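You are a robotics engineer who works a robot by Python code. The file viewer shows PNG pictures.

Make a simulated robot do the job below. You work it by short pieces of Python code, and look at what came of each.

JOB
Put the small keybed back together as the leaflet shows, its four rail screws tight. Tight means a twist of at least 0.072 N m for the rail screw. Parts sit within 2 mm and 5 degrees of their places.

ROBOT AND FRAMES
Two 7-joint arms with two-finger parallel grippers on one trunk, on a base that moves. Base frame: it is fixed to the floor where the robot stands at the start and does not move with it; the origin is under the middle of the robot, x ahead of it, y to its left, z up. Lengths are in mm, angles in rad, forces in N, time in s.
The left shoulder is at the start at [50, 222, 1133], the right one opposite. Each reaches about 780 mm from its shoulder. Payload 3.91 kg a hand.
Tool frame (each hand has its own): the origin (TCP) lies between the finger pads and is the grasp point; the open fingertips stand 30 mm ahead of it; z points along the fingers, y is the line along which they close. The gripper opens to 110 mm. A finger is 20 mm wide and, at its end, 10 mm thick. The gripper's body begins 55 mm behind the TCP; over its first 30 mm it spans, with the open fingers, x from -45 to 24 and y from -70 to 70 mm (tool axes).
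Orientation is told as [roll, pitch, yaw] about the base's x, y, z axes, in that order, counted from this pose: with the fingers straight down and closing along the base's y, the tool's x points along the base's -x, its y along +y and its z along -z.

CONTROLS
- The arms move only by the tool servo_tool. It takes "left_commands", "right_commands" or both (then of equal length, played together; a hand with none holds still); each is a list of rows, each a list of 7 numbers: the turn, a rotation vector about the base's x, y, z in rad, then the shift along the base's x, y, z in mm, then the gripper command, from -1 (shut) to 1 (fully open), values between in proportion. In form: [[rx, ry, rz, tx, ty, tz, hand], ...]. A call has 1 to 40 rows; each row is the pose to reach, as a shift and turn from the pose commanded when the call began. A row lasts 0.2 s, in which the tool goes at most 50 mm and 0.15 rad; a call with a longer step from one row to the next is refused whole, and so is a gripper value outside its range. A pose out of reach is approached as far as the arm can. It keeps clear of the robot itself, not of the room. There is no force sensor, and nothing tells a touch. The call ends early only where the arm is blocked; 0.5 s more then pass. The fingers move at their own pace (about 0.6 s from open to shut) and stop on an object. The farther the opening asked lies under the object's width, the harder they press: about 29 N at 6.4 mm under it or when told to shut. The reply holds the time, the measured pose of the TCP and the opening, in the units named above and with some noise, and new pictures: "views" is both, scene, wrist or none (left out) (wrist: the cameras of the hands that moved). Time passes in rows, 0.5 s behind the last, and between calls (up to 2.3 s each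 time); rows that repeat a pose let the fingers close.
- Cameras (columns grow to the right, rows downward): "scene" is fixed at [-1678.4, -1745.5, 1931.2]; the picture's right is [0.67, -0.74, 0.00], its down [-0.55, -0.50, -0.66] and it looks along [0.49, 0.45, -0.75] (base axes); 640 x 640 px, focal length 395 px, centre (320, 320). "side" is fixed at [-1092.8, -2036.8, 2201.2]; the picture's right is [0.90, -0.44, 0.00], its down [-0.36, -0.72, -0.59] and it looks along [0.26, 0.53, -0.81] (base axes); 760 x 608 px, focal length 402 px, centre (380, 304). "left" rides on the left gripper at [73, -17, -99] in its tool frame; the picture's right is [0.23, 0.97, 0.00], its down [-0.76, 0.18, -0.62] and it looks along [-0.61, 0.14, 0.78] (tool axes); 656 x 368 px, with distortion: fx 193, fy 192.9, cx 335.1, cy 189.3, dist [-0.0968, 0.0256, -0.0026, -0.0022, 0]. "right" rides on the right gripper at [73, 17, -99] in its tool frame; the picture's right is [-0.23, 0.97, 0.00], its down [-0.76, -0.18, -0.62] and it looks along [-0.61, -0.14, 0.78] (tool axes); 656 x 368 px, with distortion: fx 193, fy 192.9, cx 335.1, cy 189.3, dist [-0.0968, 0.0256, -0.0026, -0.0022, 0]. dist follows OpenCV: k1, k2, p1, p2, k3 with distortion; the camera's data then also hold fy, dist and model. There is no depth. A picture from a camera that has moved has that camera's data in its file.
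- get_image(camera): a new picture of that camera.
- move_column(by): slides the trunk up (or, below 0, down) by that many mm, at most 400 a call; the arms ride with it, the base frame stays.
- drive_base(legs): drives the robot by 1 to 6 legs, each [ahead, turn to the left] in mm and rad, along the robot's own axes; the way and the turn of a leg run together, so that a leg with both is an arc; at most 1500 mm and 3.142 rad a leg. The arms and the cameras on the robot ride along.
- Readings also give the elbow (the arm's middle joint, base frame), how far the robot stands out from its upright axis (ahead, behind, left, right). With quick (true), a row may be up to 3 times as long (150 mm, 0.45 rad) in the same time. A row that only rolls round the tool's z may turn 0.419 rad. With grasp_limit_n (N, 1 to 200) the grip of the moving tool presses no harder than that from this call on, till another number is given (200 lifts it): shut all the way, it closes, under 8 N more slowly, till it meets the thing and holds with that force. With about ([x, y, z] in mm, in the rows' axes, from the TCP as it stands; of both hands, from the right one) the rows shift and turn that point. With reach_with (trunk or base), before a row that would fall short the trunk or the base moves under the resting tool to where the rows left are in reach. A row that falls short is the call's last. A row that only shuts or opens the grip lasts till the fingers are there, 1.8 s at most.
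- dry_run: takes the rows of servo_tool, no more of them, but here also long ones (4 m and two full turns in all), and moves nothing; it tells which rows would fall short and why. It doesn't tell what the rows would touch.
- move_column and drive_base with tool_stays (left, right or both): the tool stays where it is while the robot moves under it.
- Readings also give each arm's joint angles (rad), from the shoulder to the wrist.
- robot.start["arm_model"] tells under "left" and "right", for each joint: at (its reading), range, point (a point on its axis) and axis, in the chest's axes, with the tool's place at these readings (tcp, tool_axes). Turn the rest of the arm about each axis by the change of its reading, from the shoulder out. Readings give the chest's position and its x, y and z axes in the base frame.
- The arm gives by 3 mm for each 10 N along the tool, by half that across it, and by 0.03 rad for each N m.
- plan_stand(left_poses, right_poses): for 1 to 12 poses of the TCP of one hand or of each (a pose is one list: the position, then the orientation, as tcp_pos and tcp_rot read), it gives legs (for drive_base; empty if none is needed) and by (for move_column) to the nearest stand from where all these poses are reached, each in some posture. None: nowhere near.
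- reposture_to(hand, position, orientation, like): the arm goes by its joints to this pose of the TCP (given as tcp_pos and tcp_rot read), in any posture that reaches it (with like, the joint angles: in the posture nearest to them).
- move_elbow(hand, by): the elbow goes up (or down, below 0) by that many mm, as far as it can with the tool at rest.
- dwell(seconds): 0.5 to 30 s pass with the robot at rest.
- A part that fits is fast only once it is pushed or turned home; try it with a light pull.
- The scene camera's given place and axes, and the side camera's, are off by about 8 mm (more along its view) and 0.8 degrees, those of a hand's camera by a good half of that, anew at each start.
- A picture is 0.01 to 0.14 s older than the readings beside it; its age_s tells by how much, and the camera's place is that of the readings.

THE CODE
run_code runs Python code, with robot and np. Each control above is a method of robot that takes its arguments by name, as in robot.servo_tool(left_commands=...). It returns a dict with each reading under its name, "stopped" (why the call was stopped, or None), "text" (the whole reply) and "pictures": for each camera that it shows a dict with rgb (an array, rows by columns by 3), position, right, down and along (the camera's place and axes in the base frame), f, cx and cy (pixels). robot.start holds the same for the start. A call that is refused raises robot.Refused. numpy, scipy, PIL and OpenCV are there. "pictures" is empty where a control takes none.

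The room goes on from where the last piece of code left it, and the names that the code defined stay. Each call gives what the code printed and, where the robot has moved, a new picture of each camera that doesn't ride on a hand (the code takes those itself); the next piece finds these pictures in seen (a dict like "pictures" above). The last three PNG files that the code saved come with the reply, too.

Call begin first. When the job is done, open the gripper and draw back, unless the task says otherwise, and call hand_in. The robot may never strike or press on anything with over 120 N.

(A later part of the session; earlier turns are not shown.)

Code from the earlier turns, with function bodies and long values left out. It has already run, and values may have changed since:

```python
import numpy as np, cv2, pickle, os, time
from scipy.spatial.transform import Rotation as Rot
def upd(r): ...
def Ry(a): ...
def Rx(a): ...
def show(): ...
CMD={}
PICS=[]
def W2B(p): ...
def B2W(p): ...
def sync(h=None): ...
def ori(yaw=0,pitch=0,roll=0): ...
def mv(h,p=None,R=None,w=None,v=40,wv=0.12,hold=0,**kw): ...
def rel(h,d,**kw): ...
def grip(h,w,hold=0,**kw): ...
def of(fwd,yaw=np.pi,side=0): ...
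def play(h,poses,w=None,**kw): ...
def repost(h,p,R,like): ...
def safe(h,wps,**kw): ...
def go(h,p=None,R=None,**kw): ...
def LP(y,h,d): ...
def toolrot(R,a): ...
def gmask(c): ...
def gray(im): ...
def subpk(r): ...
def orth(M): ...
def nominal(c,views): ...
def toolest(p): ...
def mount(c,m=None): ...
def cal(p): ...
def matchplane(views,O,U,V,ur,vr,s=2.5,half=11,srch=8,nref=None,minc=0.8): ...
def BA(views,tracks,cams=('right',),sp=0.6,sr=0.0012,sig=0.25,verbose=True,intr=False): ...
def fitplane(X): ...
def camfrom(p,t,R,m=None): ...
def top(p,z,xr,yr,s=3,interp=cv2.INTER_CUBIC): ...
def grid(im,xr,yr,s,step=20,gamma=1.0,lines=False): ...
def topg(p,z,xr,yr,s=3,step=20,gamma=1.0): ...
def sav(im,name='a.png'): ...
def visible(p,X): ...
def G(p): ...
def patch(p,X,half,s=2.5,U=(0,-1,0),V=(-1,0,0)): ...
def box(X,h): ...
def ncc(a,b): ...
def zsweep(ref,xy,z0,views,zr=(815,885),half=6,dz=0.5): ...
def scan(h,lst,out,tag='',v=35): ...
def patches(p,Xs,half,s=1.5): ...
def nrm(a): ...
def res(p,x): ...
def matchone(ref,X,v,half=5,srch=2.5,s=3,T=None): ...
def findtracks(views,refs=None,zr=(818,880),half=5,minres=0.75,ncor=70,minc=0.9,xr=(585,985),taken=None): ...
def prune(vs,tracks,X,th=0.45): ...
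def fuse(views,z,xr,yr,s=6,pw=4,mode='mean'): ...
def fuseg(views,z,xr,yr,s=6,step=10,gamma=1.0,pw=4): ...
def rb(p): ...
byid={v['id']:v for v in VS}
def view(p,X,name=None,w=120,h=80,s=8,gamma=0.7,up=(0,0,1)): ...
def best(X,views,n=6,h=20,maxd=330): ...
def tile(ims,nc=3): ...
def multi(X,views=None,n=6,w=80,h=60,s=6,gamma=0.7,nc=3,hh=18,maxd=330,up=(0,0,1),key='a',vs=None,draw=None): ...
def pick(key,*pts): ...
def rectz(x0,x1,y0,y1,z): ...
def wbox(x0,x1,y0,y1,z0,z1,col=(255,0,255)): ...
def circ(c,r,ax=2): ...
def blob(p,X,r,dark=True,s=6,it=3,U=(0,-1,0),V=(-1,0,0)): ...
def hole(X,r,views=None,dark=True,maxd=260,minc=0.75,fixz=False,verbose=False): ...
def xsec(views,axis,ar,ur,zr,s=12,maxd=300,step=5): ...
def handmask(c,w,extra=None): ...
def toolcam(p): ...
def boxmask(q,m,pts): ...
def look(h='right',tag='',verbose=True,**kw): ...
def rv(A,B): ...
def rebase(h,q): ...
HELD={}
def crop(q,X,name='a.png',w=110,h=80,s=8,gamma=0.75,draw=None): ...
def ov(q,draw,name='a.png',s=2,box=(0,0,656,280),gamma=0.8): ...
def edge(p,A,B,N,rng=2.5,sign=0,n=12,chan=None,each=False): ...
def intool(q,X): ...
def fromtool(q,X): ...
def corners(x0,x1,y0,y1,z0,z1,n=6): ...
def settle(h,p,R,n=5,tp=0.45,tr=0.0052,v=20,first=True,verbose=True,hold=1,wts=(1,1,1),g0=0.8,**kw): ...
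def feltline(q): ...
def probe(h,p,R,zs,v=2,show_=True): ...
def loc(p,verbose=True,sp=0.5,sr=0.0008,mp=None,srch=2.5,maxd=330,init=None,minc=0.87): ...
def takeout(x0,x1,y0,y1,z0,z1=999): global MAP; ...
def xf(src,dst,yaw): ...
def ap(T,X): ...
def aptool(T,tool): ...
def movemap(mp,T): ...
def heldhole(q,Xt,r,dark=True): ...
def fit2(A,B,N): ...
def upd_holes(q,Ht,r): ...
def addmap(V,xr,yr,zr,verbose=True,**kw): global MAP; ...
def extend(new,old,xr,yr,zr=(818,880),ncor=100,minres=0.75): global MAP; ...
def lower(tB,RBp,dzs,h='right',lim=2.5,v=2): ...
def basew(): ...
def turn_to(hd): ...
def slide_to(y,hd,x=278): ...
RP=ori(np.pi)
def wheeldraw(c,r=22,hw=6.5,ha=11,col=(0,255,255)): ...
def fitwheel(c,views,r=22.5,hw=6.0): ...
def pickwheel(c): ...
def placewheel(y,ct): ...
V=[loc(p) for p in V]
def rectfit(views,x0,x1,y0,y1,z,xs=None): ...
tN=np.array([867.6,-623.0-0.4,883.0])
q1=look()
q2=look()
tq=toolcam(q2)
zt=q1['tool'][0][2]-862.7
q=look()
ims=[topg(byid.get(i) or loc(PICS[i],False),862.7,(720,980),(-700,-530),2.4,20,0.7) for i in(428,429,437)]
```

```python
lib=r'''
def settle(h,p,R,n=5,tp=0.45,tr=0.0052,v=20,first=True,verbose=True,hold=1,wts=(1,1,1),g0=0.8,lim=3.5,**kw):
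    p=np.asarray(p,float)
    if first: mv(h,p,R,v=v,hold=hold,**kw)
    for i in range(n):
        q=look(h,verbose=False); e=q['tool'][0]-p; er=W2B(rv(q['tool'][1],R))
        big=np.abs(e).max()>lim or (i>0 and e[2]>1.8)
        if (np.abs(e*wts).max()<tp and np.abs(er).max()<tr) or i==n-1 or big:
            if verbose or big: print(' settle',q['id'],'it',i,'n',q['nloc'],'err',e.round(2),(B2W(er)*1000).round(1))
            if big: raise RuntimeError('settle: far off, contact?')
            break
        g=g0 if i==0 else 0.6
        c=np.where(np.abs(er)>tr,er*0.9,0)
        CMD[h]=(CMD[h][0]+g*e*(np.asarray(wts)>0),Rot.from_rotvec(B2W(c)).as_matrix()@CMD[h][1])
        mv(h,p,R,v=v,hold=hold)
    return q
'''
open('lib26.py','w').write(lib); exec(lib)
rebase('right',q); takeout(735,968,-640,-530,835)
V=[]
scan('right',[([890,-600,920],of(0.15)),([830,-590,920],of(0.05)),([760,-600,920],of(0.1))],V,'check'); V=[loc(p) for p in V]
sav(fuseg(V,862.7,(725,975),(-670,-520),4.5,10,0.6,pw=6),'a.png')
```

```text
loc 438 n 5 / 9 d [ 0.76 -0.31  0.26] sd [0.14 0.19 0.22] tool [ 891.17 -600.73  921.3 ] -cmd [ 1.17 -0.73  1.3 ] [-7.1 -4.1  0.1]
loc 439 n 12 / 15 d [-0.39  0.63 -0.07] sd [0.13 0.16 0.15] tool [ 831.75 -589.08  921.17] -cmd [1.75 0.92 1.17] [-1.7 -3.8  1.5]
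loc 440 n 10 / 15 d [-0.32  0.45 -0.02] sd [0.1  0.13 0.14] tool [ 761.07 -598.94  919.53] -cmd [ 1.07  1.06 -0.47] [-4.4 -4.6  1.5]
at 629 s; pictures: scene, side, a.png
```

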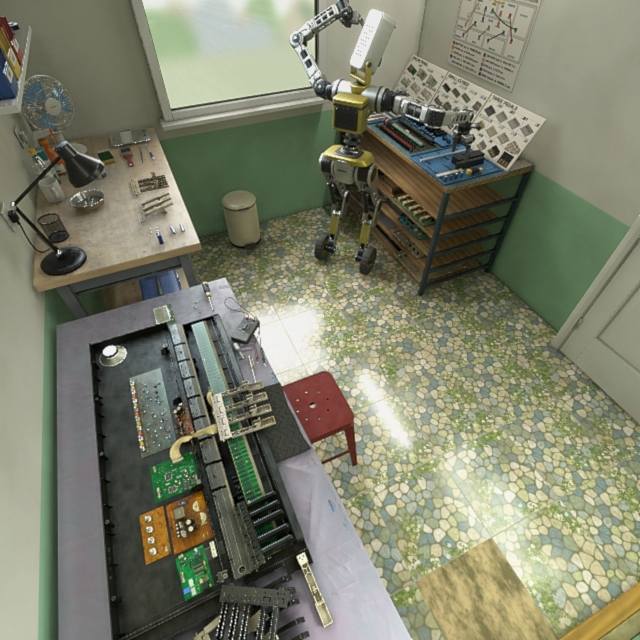

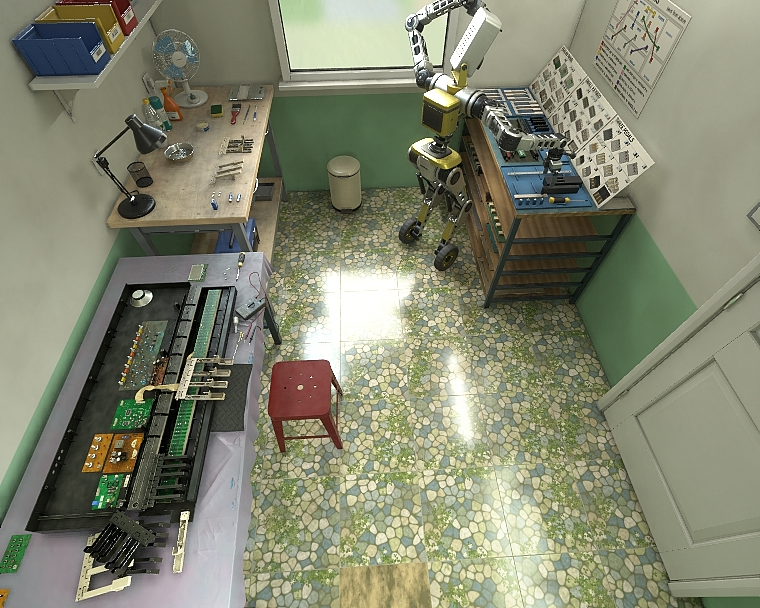

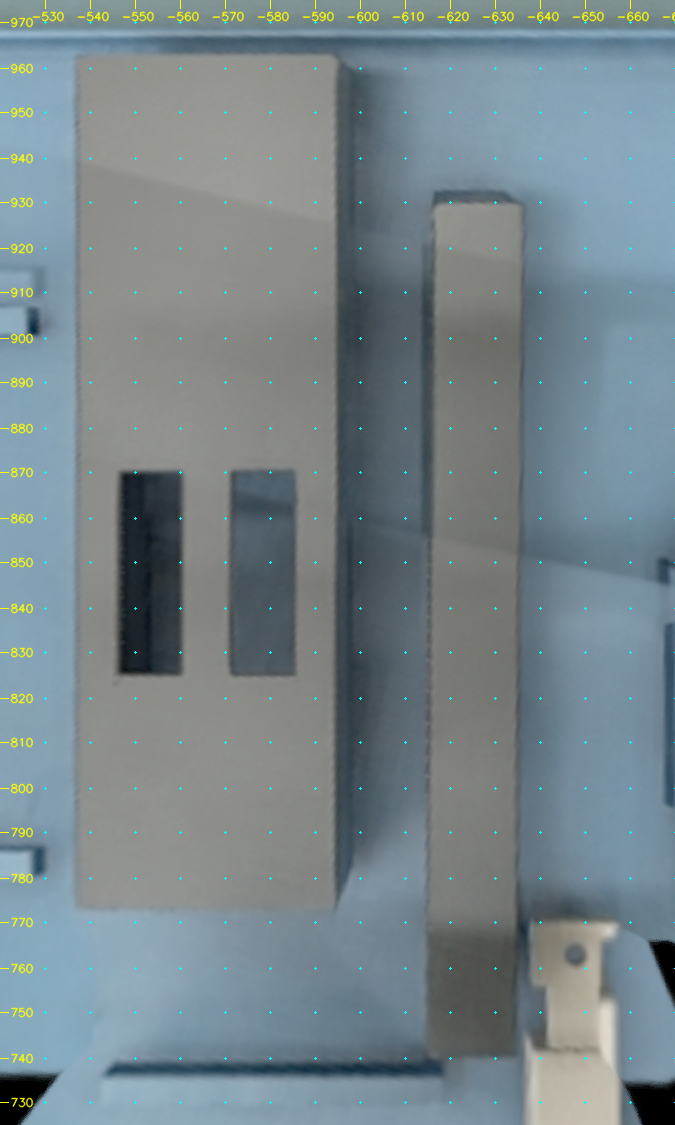

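```python
RN=ori(np.pi-0.007); tN=np.array([835.2,-625.4-0.4,883.0])
go('right',tN+[0,0,35],RN,w=28,v=25,hold=2)
q=settle('right',tN+[0,0,15],RN,v=10,n=4)
nk=[((930,-616.3,862.7),(930,-635.9,862.7),(740.3,-634.7,862.7),(740.3,-615,862.7),(930,-616.3,862.7))]
ov(q,[(nk[0],(0,255,255))],s=4,box=(220,0,440,250),gamma=0.6);
```

```text
settle 444 it 3 n 3 err [ 0.15  0.98 -0.63] [ 0.3 -3.4 -0.5]
at 633 s; pictures: scene, side, a.png
```

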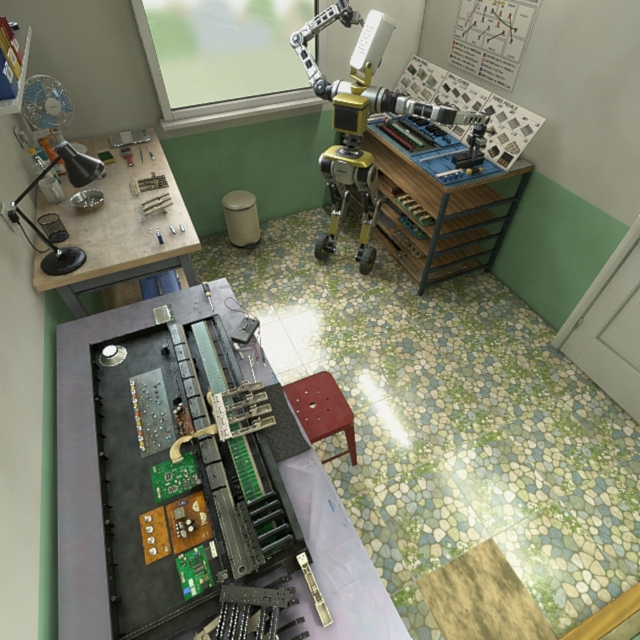

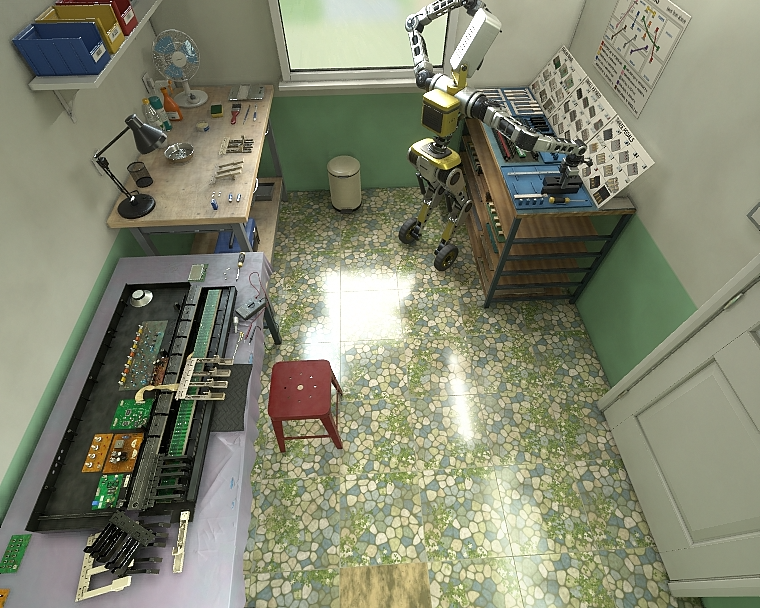

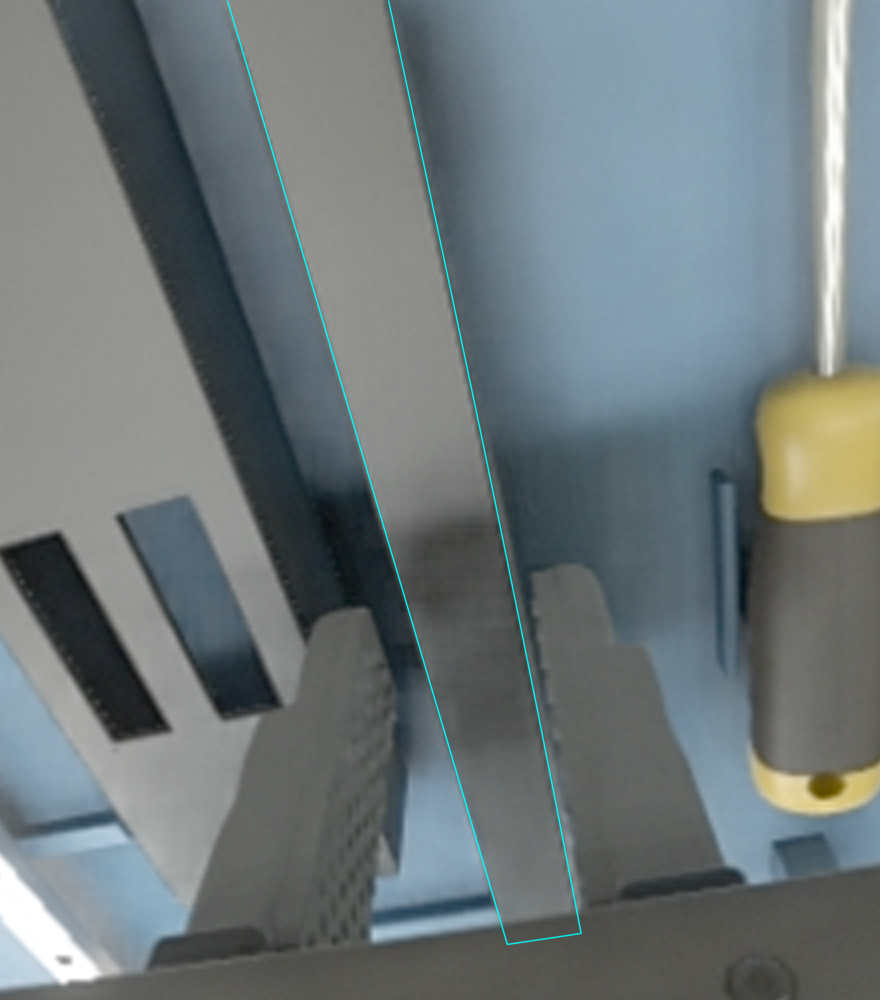

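```python
tN=np.array([860,-625.6-0.4,883.0])
q=settle('right',tN+[0,0,15],RN,v=10,n=3)
q0=lower(tN,RN,(7,0),v=4)
assert q0['tool'][0][2]<885
print(grip('right',0,hold=2,grasp_limit_n=25)); q1=look()
HELD['right']=[corners(-70,72,-11,11,19,60)]
rel('right',[0,0,8],v=3,hold=1); q2=look()
tq=toolcam(q2); zt=np.mean([q1['tool'][0][2],q0['tool'][0][2]])-862.7
for x in(15,35,55): print(x,round(-10.2+edge(tq,(x,-10.2,zt),(x+10,-10.2,zt),(0,1,0),rng=1.5),2),round(9.4+edge(tq,(x,9.4,zt),(x+10,9.4,zt),(0,1,0),rng=1.5),2))
xe=70+edge(tq,(70,-7,zt),(70,7,zt),(1,0,0),rng=2.5); print(zt,xe)
ov(tq,[(rectz(xe-189.7,xe,-10.2,9.4,zt),(0,255,255))],s=4,box=(220,0,440,250),gamma=0.6);
```

```text
settle 447 it 2 n 1 err [ 0.72 -0.47  0.83] [-0.  -3.6 -1.3]
7 [ 0.96 -1.05  7.12] 0 [-0.1 -2.8 -1.1] 27.9
0 [1.13 0.24 1.  ] 0 [ 0.1 -3.5 -0.2] 27.9
19.5
loc 450 only 2 tool [ 861.09 -625.8   884.09] -cmd [1.09 0.2  1.09]
loc 451 only 2 tool [ 859.83 -626.78  891.35] -cmd [-0.17 -0.78  0.35]
15 -10.47 9.69
35 -10.2 8.96
55 -9.98 8.94
21.3441358123506 68.48184536012778
at 639 s; pictures: scene, side, a.png
```

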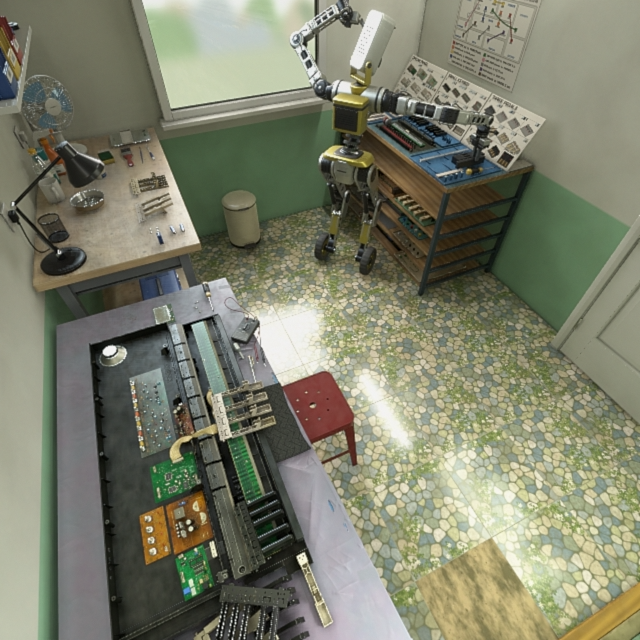

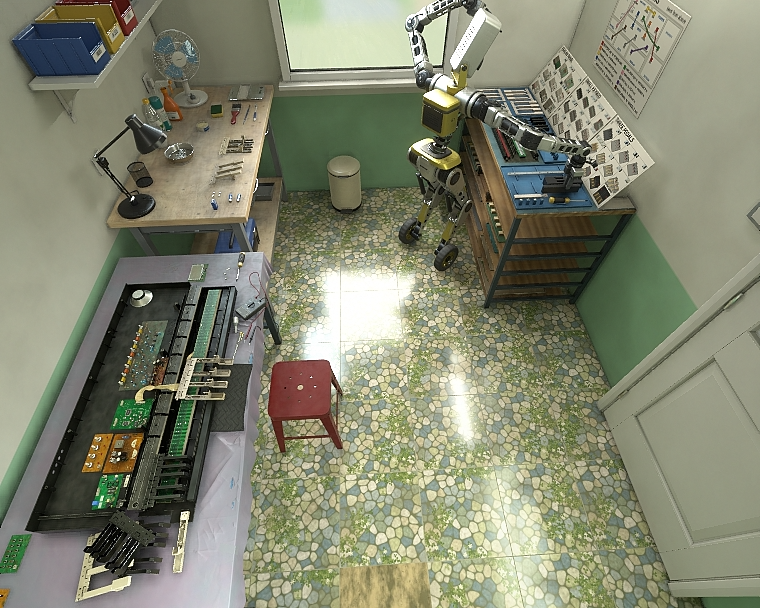

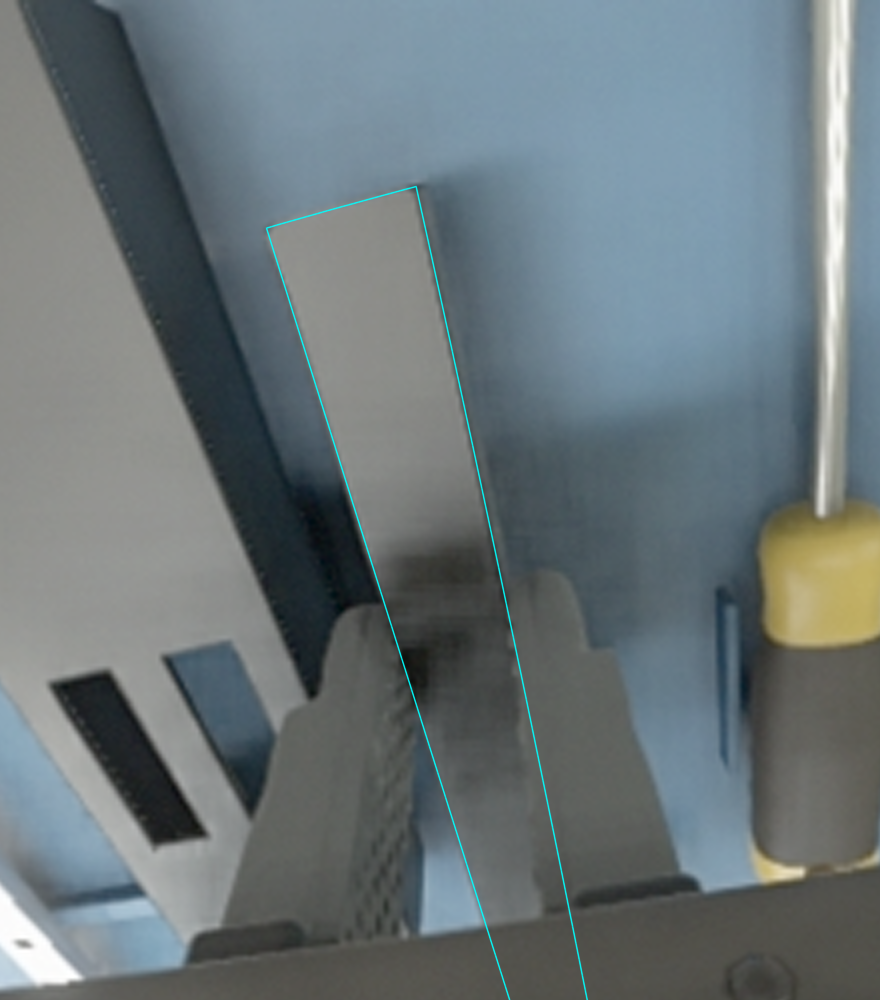

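```python
RC=Ry(-0.0035)@RP; tC=np.array([714.8+26.3,-330.05,884.9])
safe('right',[(CMD['right'][0]*[1,1,0]+[0,0,960],None),([tC[0],tC[1],960],RC)],v=25)
q=settle('right',tC+[0,0,45],RC,v=10,n=4)
tq=toolcam(q); print(70+edge(tq,(70,-7,zt),(70,7,zt),(1,0,0),rng=2.5))
q=lower(tC,RC,(35,25),v=5)
q=settle('right',tC+[0,0,16],RC,v=4,n=4,g0=0.6)
q=lower(tC,RC,(13,11,9,6,3,1,-1,-2.5),v=2,lim=2.0)
tq=toolcam(q); print(70+edge(tq,(70,-7,zt),(70,7,zt),(1,0,0),rng=2.5))
ov(q,[(rectz(619.9,809.7,-339.4,-319.9,863.6),(0,255,255))],s=3,box=(150,0,520,250),gamma=0.6);
```

```text
settle 455 it 3 n 10 err [ 0.71 -0.03 -0.45] [-2.7 -1.4 -0.3]
70.1252350859375
35 [ 0.71  0.29 33.9 ] 9 [-2.4 -0.5 -0.8] 19.5
25 [-0.32  1.04 24.28] 6 [-1.7 -2.3 -0. ] 19.5
 settle 461 it 3 n 5 err [-0.05 -0.53 -0.06] [-2.  -1.6 -0.9]
13 [ 0.08  0.02 13.26] 5 [-2.7 -1.3 -0.3] 19.5
11 [ 0.03 -0.11 11.02] 6 [-1.9  0.2 -1.6] 19.5
9 [-0.18 -0.22  8.67] 4 [-1.9 -0.7 -0.8] 19.5
6 [-0.09  0.    5.98] 7 [-0.7 -2.8 -2.2] 19.5
3 [-0.54 -0.09  2.34] 7 [-3.7 -1.5 -2.1] 19.5
1 [-0.36  0.13  0.46] 5 [-3.  -1.  -1.7] 19.5
-1 [-0.28  0.43  0.29] 4 [-0.9  0.3 -1.4] 19.5
-2.5 [-0.19  0.3   0.19] 8 [-0.4  0.4 -2.7] 19.5
71.51935285734824
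at 654 s; pictures: scene, side, a.png
```

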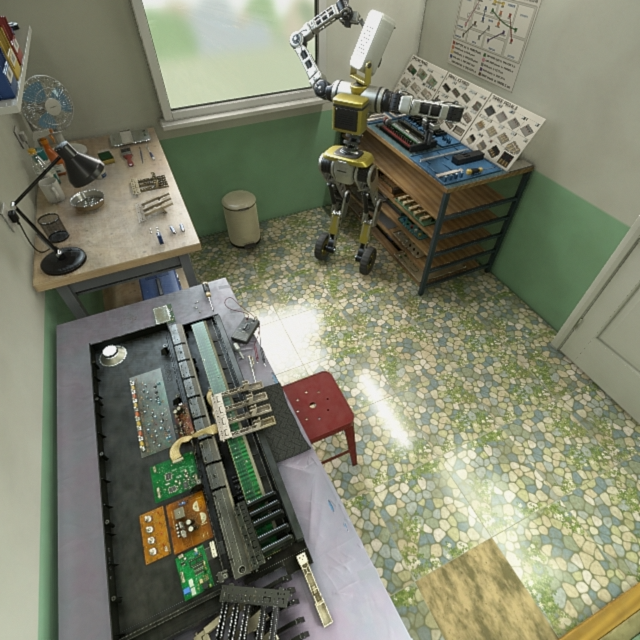

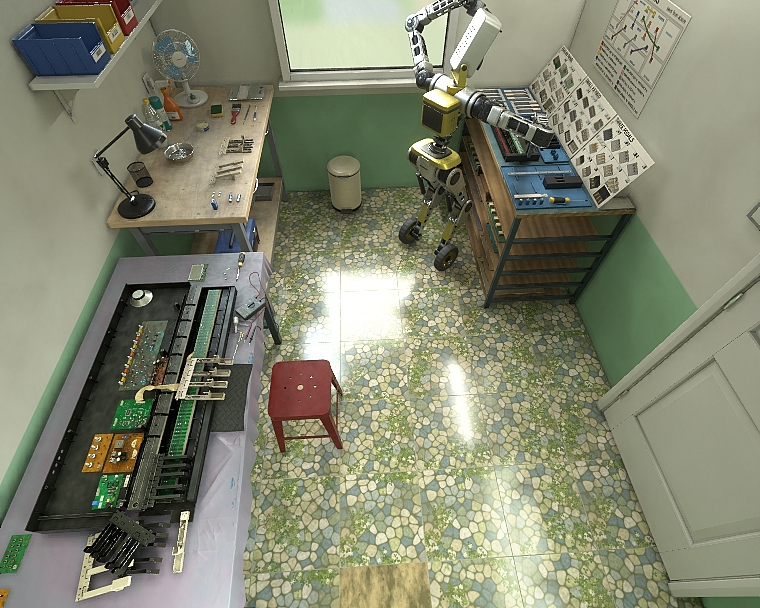

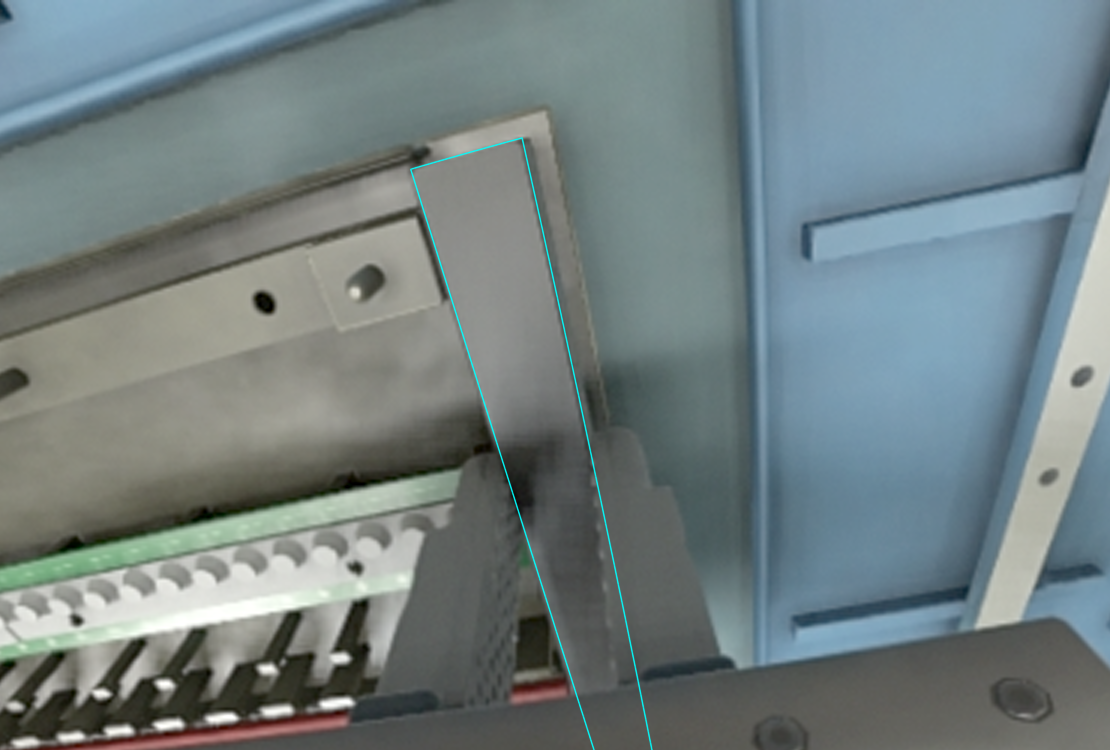

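```python
q=lower(tC,RC,(-4,0),v=2,lim=9)
print(grip('right',26,hold=2)); HELD['right']=None
rel('right',[0,0,30],v=6); takeout(615,812,-340,-319,826,870)
tW=np.array([862,-565.8-0.4,883.5])
safe('right',[(CMD['right'][0]*[1,1,0]+[0,0,940],None),(tW+[0,0,45],RP)],w=68,v=30,hold=1)
q=settle('right',tW+[0,0,16],RP,v=10,n=4)
wk=[(rectz(773.1,963,-594.7,-536.9,862.7),(0,255,255)),(rectz(825,870.3,-560.5,-546.2,862.7),(0,255,255)),(rectz(825,870.3,-585.5,-571.1,862.7),(0,255,255))]
ov(q,wk,s=4,box=(200,0,480,250),gamma=0.6);
```

```text
-4 [-0.18  0.32  0.18] 8 [-0.8  0.4 -2.6] 19.5
0 [-0.24  0.32  0.22] 6 [-0.9 -1.1 -2.5] 19.5
26.5
 settle 473 it 1 n 7 err [-0.36 -0.04  0.37] [-1.4 -3.1 -1.4]
at 662 s; pictures: scene, side, a.png
```

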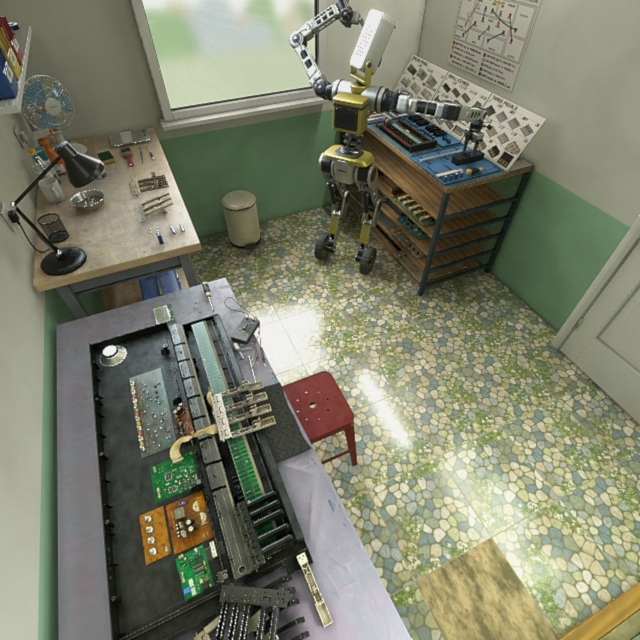

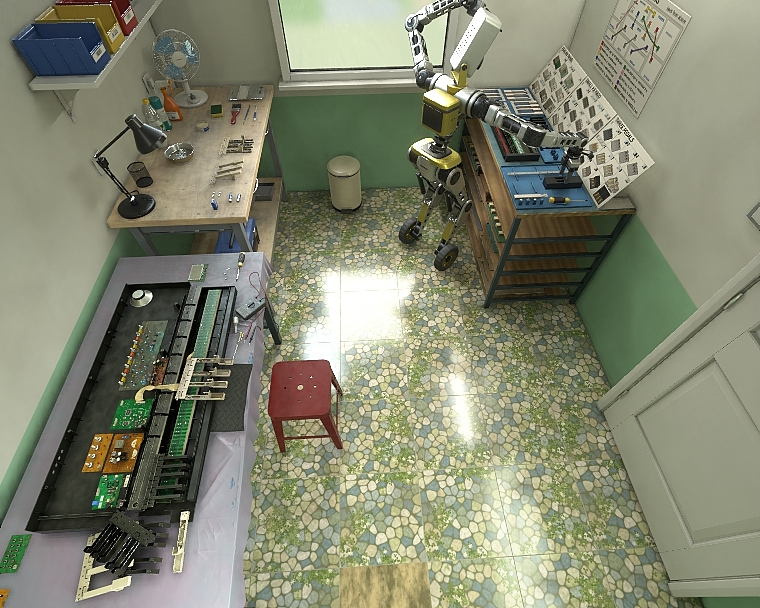

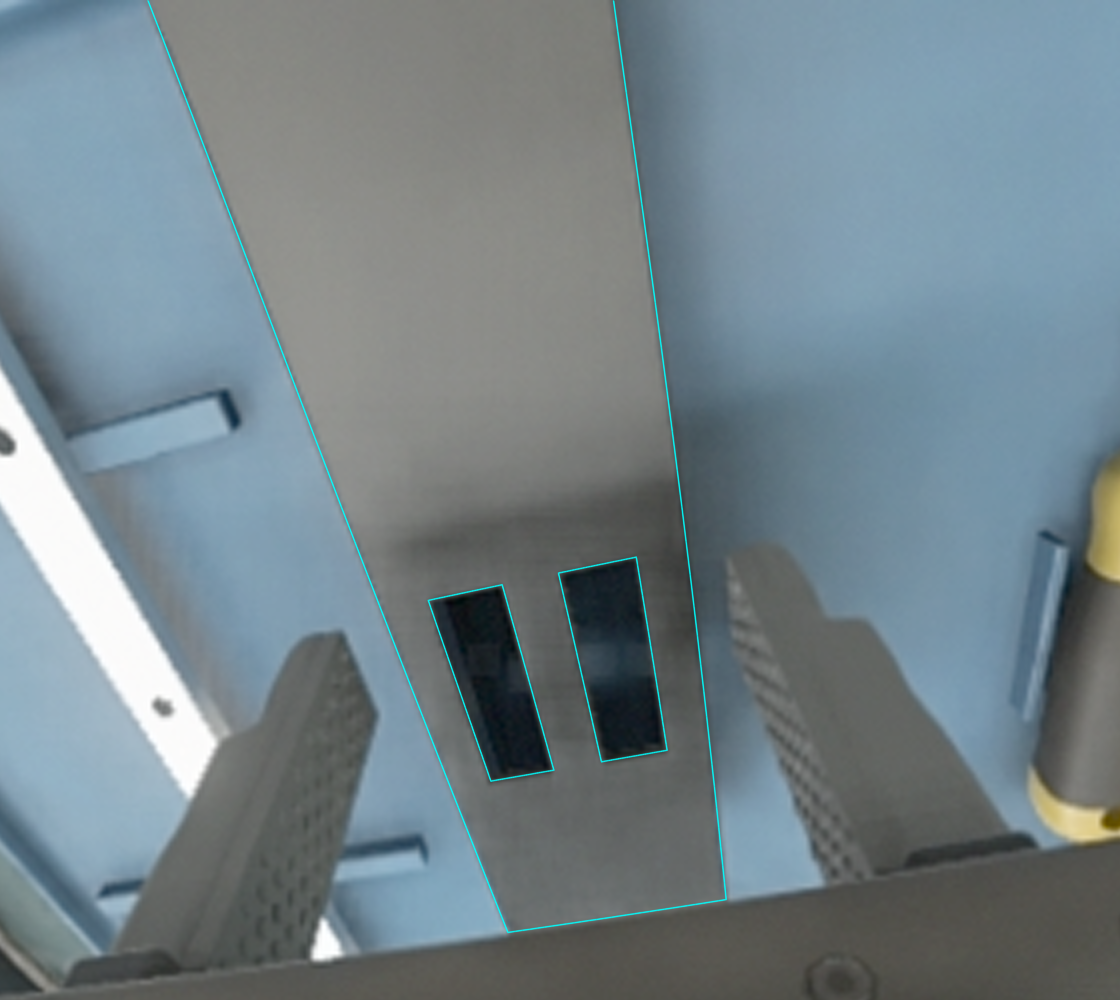

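```python
q0=lower(tW,RP,(7,0),v=4)
assert q0['tool'][0][2]<885.5
print(grip('right',0,hold=2,grasp_limit_n=28)); q1=look()
HELD['right']=[corners(-70,95,-30,30,19,60)]
rel('right',[0,0,8],v=3,hold=1); q2=look()
zt=q1['tool'][0][2]-862.7
def slots(q,xc,yc,zt):
    tq=toolcam(q); o=[]
    for s in(-1,1):
        y=yc+s*12.45
        o.append([xc+22.65+edge(tq,(xc+22.65,y-4,zt),(xc+22.65,y+4,zt),(1,0,0),rng=2,sign=1),xc-22.65+edge(tq,(xc-22.65,y-4,zt),(xc-22.65,y+4,zt),(1,0,0),rng=2,sign=-1),y-7.2+edge(tq,(xc-15,y-7.2,zt),(xc+15,y-7.2,zt),(0,1,0),rng=2,sign=-1),y+7.2+edge(tq,(xc-15,y+7.2,zt),(xc+15,y+7.2,zt),(0,1,0),rng=2,sign=1)])
    o=np.array(o); print(o.round(2),o[:,:2].mean().round(2),o[:,2:].mean().round(2)); return o
sc=intool(q1,[847.65,-565.8,862.7]); print(sc,zt)
o=slots(q2,sc[0],-0.4,zt); tq=toolcam(q2)
for x in(15,35,60): print(x,round(-29.3+edge(tq,(x,-29.3,zt),(x+10,-29.3,zt),(0,1,0),rng=1.5),2),round(28.5+edge(tq,(x,28.5,zt),(x+10,28.5,zt),(0,1,0),rng=1.5),2))
```

```text
7 [-0.47 -0.28  7.1 ] 4 [-1.3 -2.8 -1.6] 67.5
0 [-0.33 -0.12  0.49] 3 [ 0.5 -3.4 -1.5] 67.5
57.8
loc 476 n 3 / 6 d [0.26 0.03 0.89] sd [0.1  0.15 0.14] tool [ 861.3  -565.69  883.93] -cmd [-0.7   0.51  0.43] [-3.7 -4.2 -1.6]
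loc 477 n 5 / 7 d [ 0.44 -0.62  0.04] sd [0.1  0.18 0.2 ] tool [ 861.25 -566.35  891.  ] -cmd [-0.75 -0.15 -0.5 ] [-4.9 -2.3 -1. ]
[-13.74    0.059  21.169] 21.227171188517673
[[  9.32 -37.5  -20.6   -5.8 ]
 [  8.39 -37.41   4.31  18.99]] -14.3 -0.78
15 -29.76 28.84
35 -29.95 27.91
60 -29.84 27.91
at 666 s; pictures: scene, side
```

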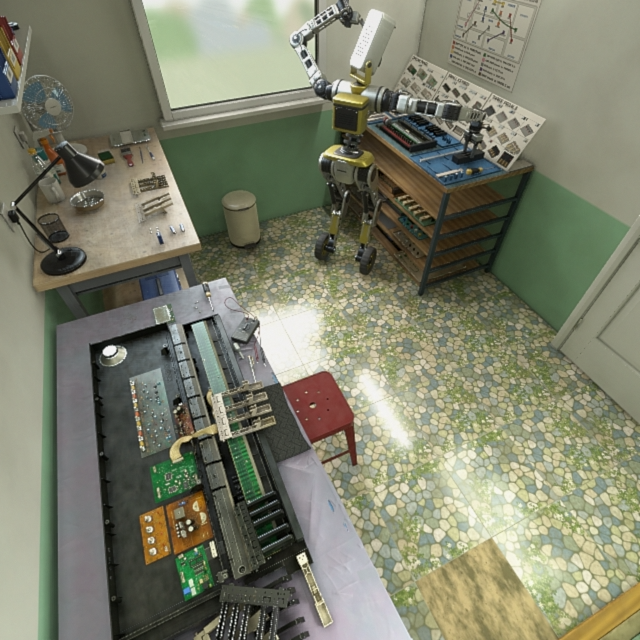

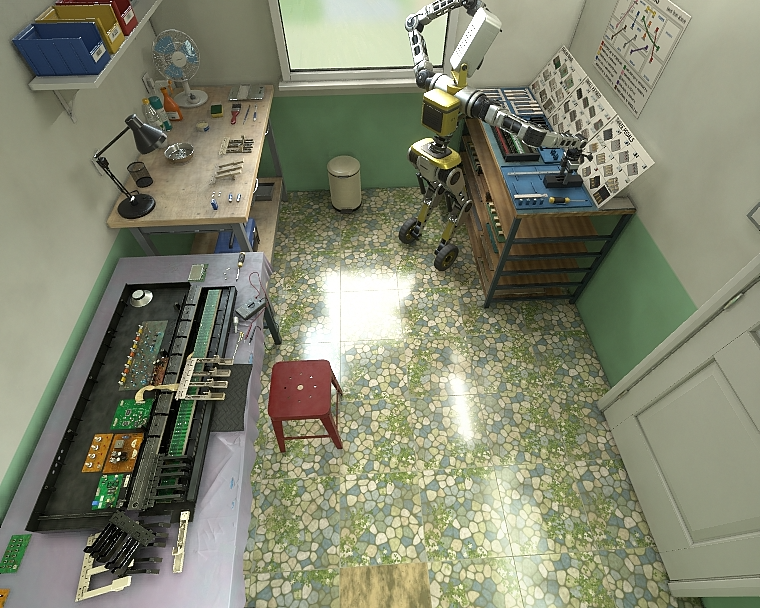

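```python
RC=Ry(-0.0035)@Rx(-0.002)@RP; tC=np.array([708.4,67.0-0.65,884.8])
safe('right',[(CMD['right'][0]*[1,1,0]+[0,0,965],None),([tC[0],tC[1],965],RC)],v=25)
q=settle('right',tC+[0,0,54],RC,v=10,n=4); o=slots(q,-14,-0.65,zt)
q=lower(tC,RC,(44,34,24),v=4)
q=settle('right',tC+[0,0,15],RC,v=4,n=5,g0=0.6,tp=0.4)
q=lower(tC,RC,(12.5,11,9,6,3,1,-1,-2.5),v=2,lim=2.0)
o=slots(q,-14,-0.65,zt)
ov(q,[(rectz(619.9,809.7,37.6,95.6,863.6),(0,255,255))],s=4,box=(200,0,480,250),gamma=0.6);
```

```text
settle 481 it 3 n 55 err [-0.3  -0.48 -0.22] [-2.3 -0.4  0.4]
[[  8.86 -37.74 -20.49  -5.42]
 [  8.47 -37.62   4.24  19.84]] -14.51 -0.46
44 [ 0.34  0.34 43.56] 50 [-3.3  0.2  0.2] 57.8
34 [ 0.32  0.07 34.12] 51 [-2.3  0.5 -0.1] 57.8
24 [-0.31 -1.22 23.9 ] 46 [-3.   0.8  0.4] 57.8
 settle 489 it 4 n 43 err [0.16 1.22 0.05] [-2.8  0.2  0.2]
12.5 [-0.07  0.39 11.97] 41 [-2.   0.6  0.3] 57.8
11 [ 0.03  0.2  10.5 ] 42 [-3.1 -0.5 -0.1] 57.8
9 [-0.28  0.41  8.64] 42 [-2.9 -0.5 -0.2] 57.8
6 [0.23 0.8  5.84] 39 [-6.   0.7 -1.9] 57.8
3 [0.05 0.92 3.75] 38 [-8.   0.8 -1.9] 57.8
1 [-0.16  0.65  1.39] 39 [-4.1 -0.1 -1.8] 57.8
-1 [ 0.08 -0.1  -0.17] 35 [ 0.5 -1.5 -1.9] 57.8
-2.5 [ 0.1  -0.08 -0.18] 36 [ 0.6 -1.4 -1.8] 57.8
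[[  8.37 -37.57 -21.35  -5.8 ]
 [  8.49 -37.48   4.05  19.61]] -14.55 -0.87
at 686 s; pictures: scene, side, a.png
```

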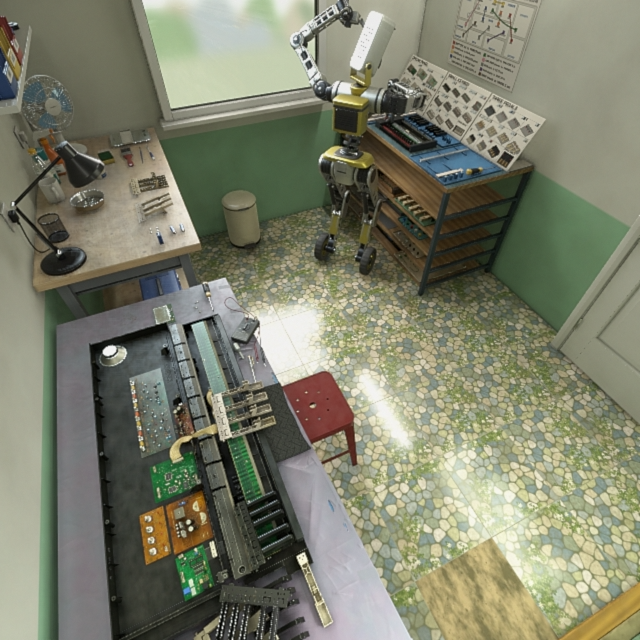

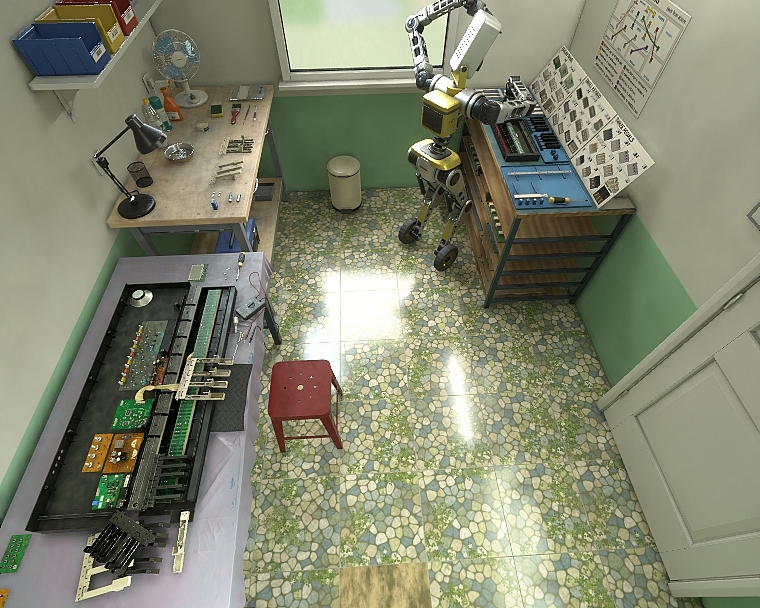

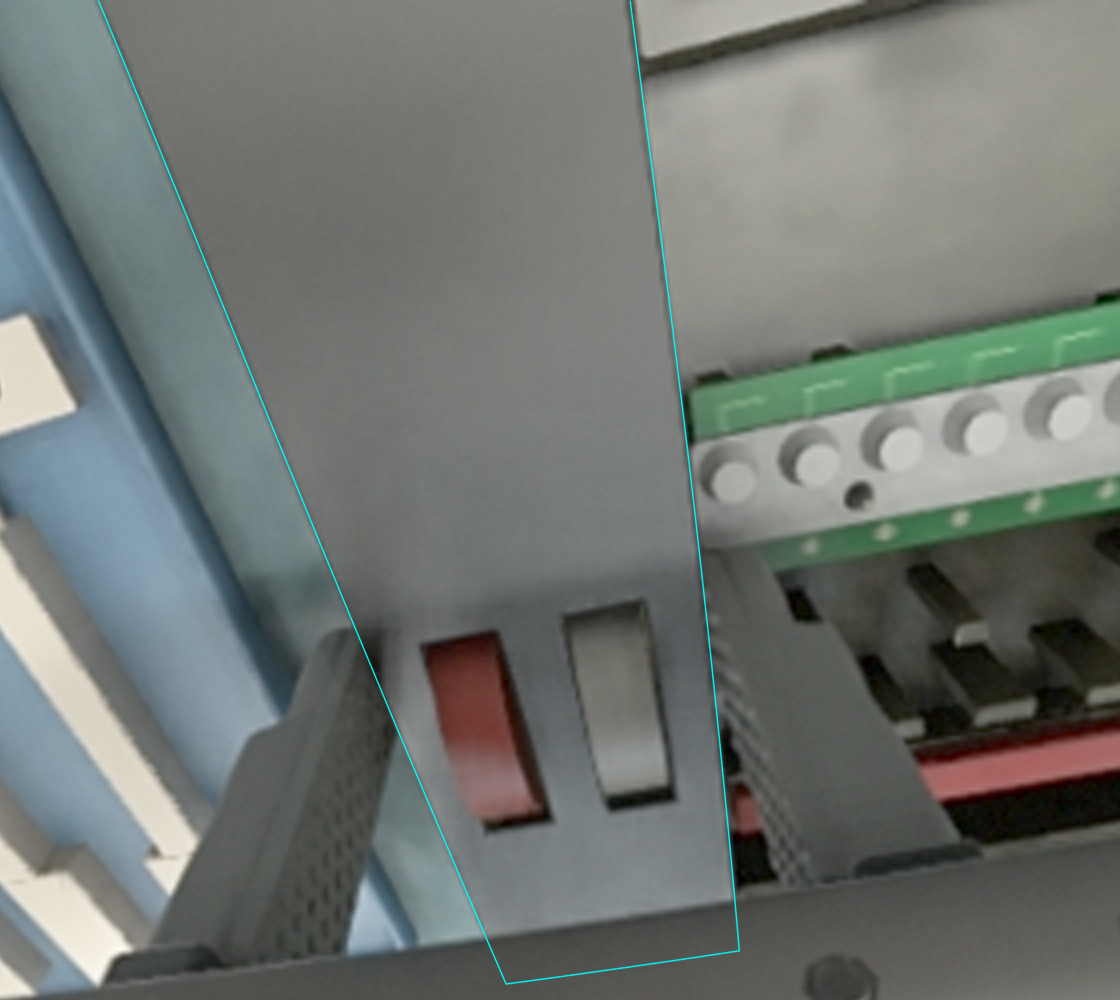

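```python
q=lower(tC,RC,(-4,0),v=2,lim=9)
print(grip('right',65,hold=2)); HELD['right']=None
rel('right',[0,0,35],v=6); takeout(615,812,37,96,824,880); grip('right',0)
for x,y in[(640,66),(775,66),(790,-332),(640,-332)]:
    try:
        go('right',[x,y,925],RP,v=35); mv('right',[x,y,900],RP,v=10,hold=1); probe('right',[x,y],RP,[896,893,891,889.5,897]); rel('right',[0,0,28],v=10)
    except RuntimeError as e: print(e)
grip('right',100)
```

```text
-4 [ 0.08 -0.08 -0.2 ] 36 [ 0.7 -1.6 -1.9] 57.8
0 [ 0.08 -0.09 -0.18] 35 [ 0.7 -1.4 -1.9] 57.8
64.6
probe [640  66] 896.0>896.2(19) 893.0>894.2(16) 891.0>894.1(17) 889.5>894.1(17) 897.0>897.5(18)
probe [775  66] 896.0>894.9(49) 893.0>894.2(49) 891.0>894.1(51) 889.5>894.1(49) 897.0>897.1(49)
probe [ 790 -332] 896.0>896.2(10) 893.0>894.3(11) 891.0>894.2(8) 889.5>894.1(11) 897.0>896.6(9)
right hand would fall short: row 4 (row 4: joint 4 at its end (1 is at the shoulder); short by 25.0 mm and 0.0 rad; the last pose is in reach with the trunk moved by 100.0 mm; with reach_with the robot looks for a place from which the rows are in reach)
dry
at 713 s; pictures: scene, side
```

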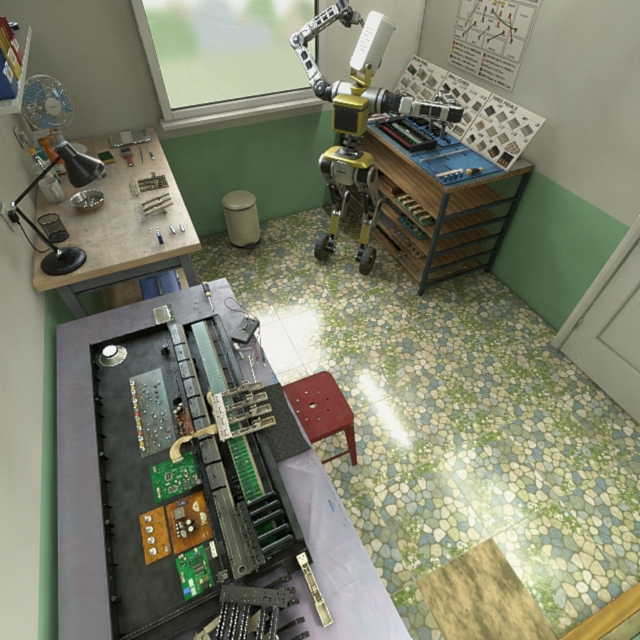

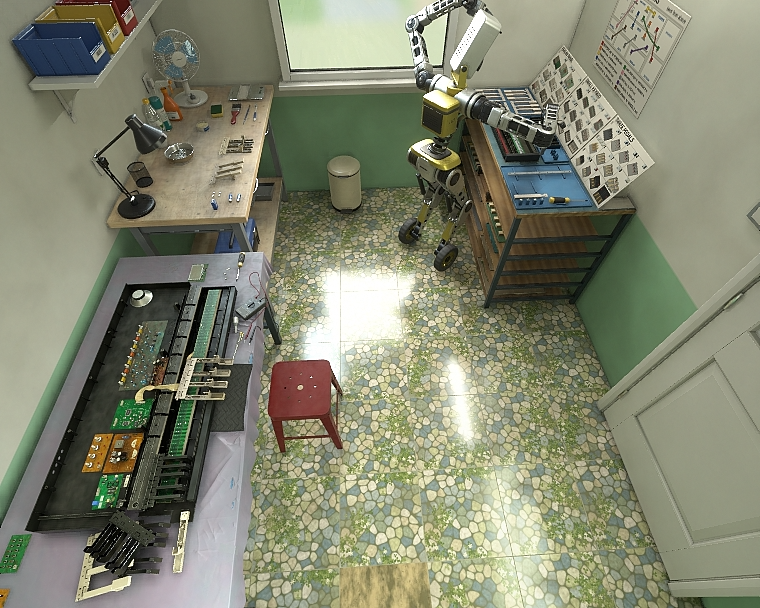

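```python
go('right',[720,-200,1010],of(0.1),v=30)
slide_to(-135,0.9,x=276)
upd(robot.move_column(by=50)); sync(); show()
V=[]
go('right',[850,-150,960],of(0.15),v=30)
scan('right',[([880,-215,915],of(0.1)),([880,-130,915],of(0.1)),([880,-40,915],of(0.1)),([880,50,915],of(0.15)),([940,20,915],of(0.25)),([945,-150,915],of(0.25)),([800,-200,915],of(0.15)),([800,-100,915],of(0.15)),([800,0,915],of(0.15)),([740,-60,915],of(0.55)),([800,-290,915],of(0.15)),([850,-120,925],ori(1.5*np.pi))],V,'black')
V=[loc(p,False) for p in V]
old=[byid[i] for i in(40,41,42,43,55,56,57,58,59,60)]
BKV=extend(V,old,(780,985),(-330,130)); 
sav(fuseg(BKV,830,(835,980),(-250,110),4,10,0.6,pw=6),'a.png')
multi([880,-150,835],BKV,w=80,h=60,s=6,key='b',hh=12,gamma=0.55,up=(0,0,1))
```

```text
base [ 275.48 -135.48    0.9 ]
left W pos [ 370.6  351.  1426.3] rpy [ 0.     0.995 -2.246] w 109.8 q [2.667, 0.845, -1.724, 1.7, -1.515, 1.484, 0.848] elb [  34.  251. 1372.]
right W pos [ 697.     3.  1060.6] rpy [ 0.001  0.103 -2.906] w 99.8 q [1.506, 1.054, -1.248, 2.149, -1.555, 1.833, 1.74] elb [ 779. -267. 1178.]
t 722.7 base [199.1, -235.2, 0.493] chestW [ 275.5 -137.  1183. ] out [471.0, 293.0, 498.0, 537.0] trunk [-427.0, 56.0]
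obs 416 rms px 0.08785065973646802 pose dev [0.322 0.155 0.354 0.39  0.302 0.257]
tracks 167 97 added 35 [22 26 36 20 19  9 22 33 21 11  8  9]
at 742 s; pictures: scene, side, a.png, b.png
```

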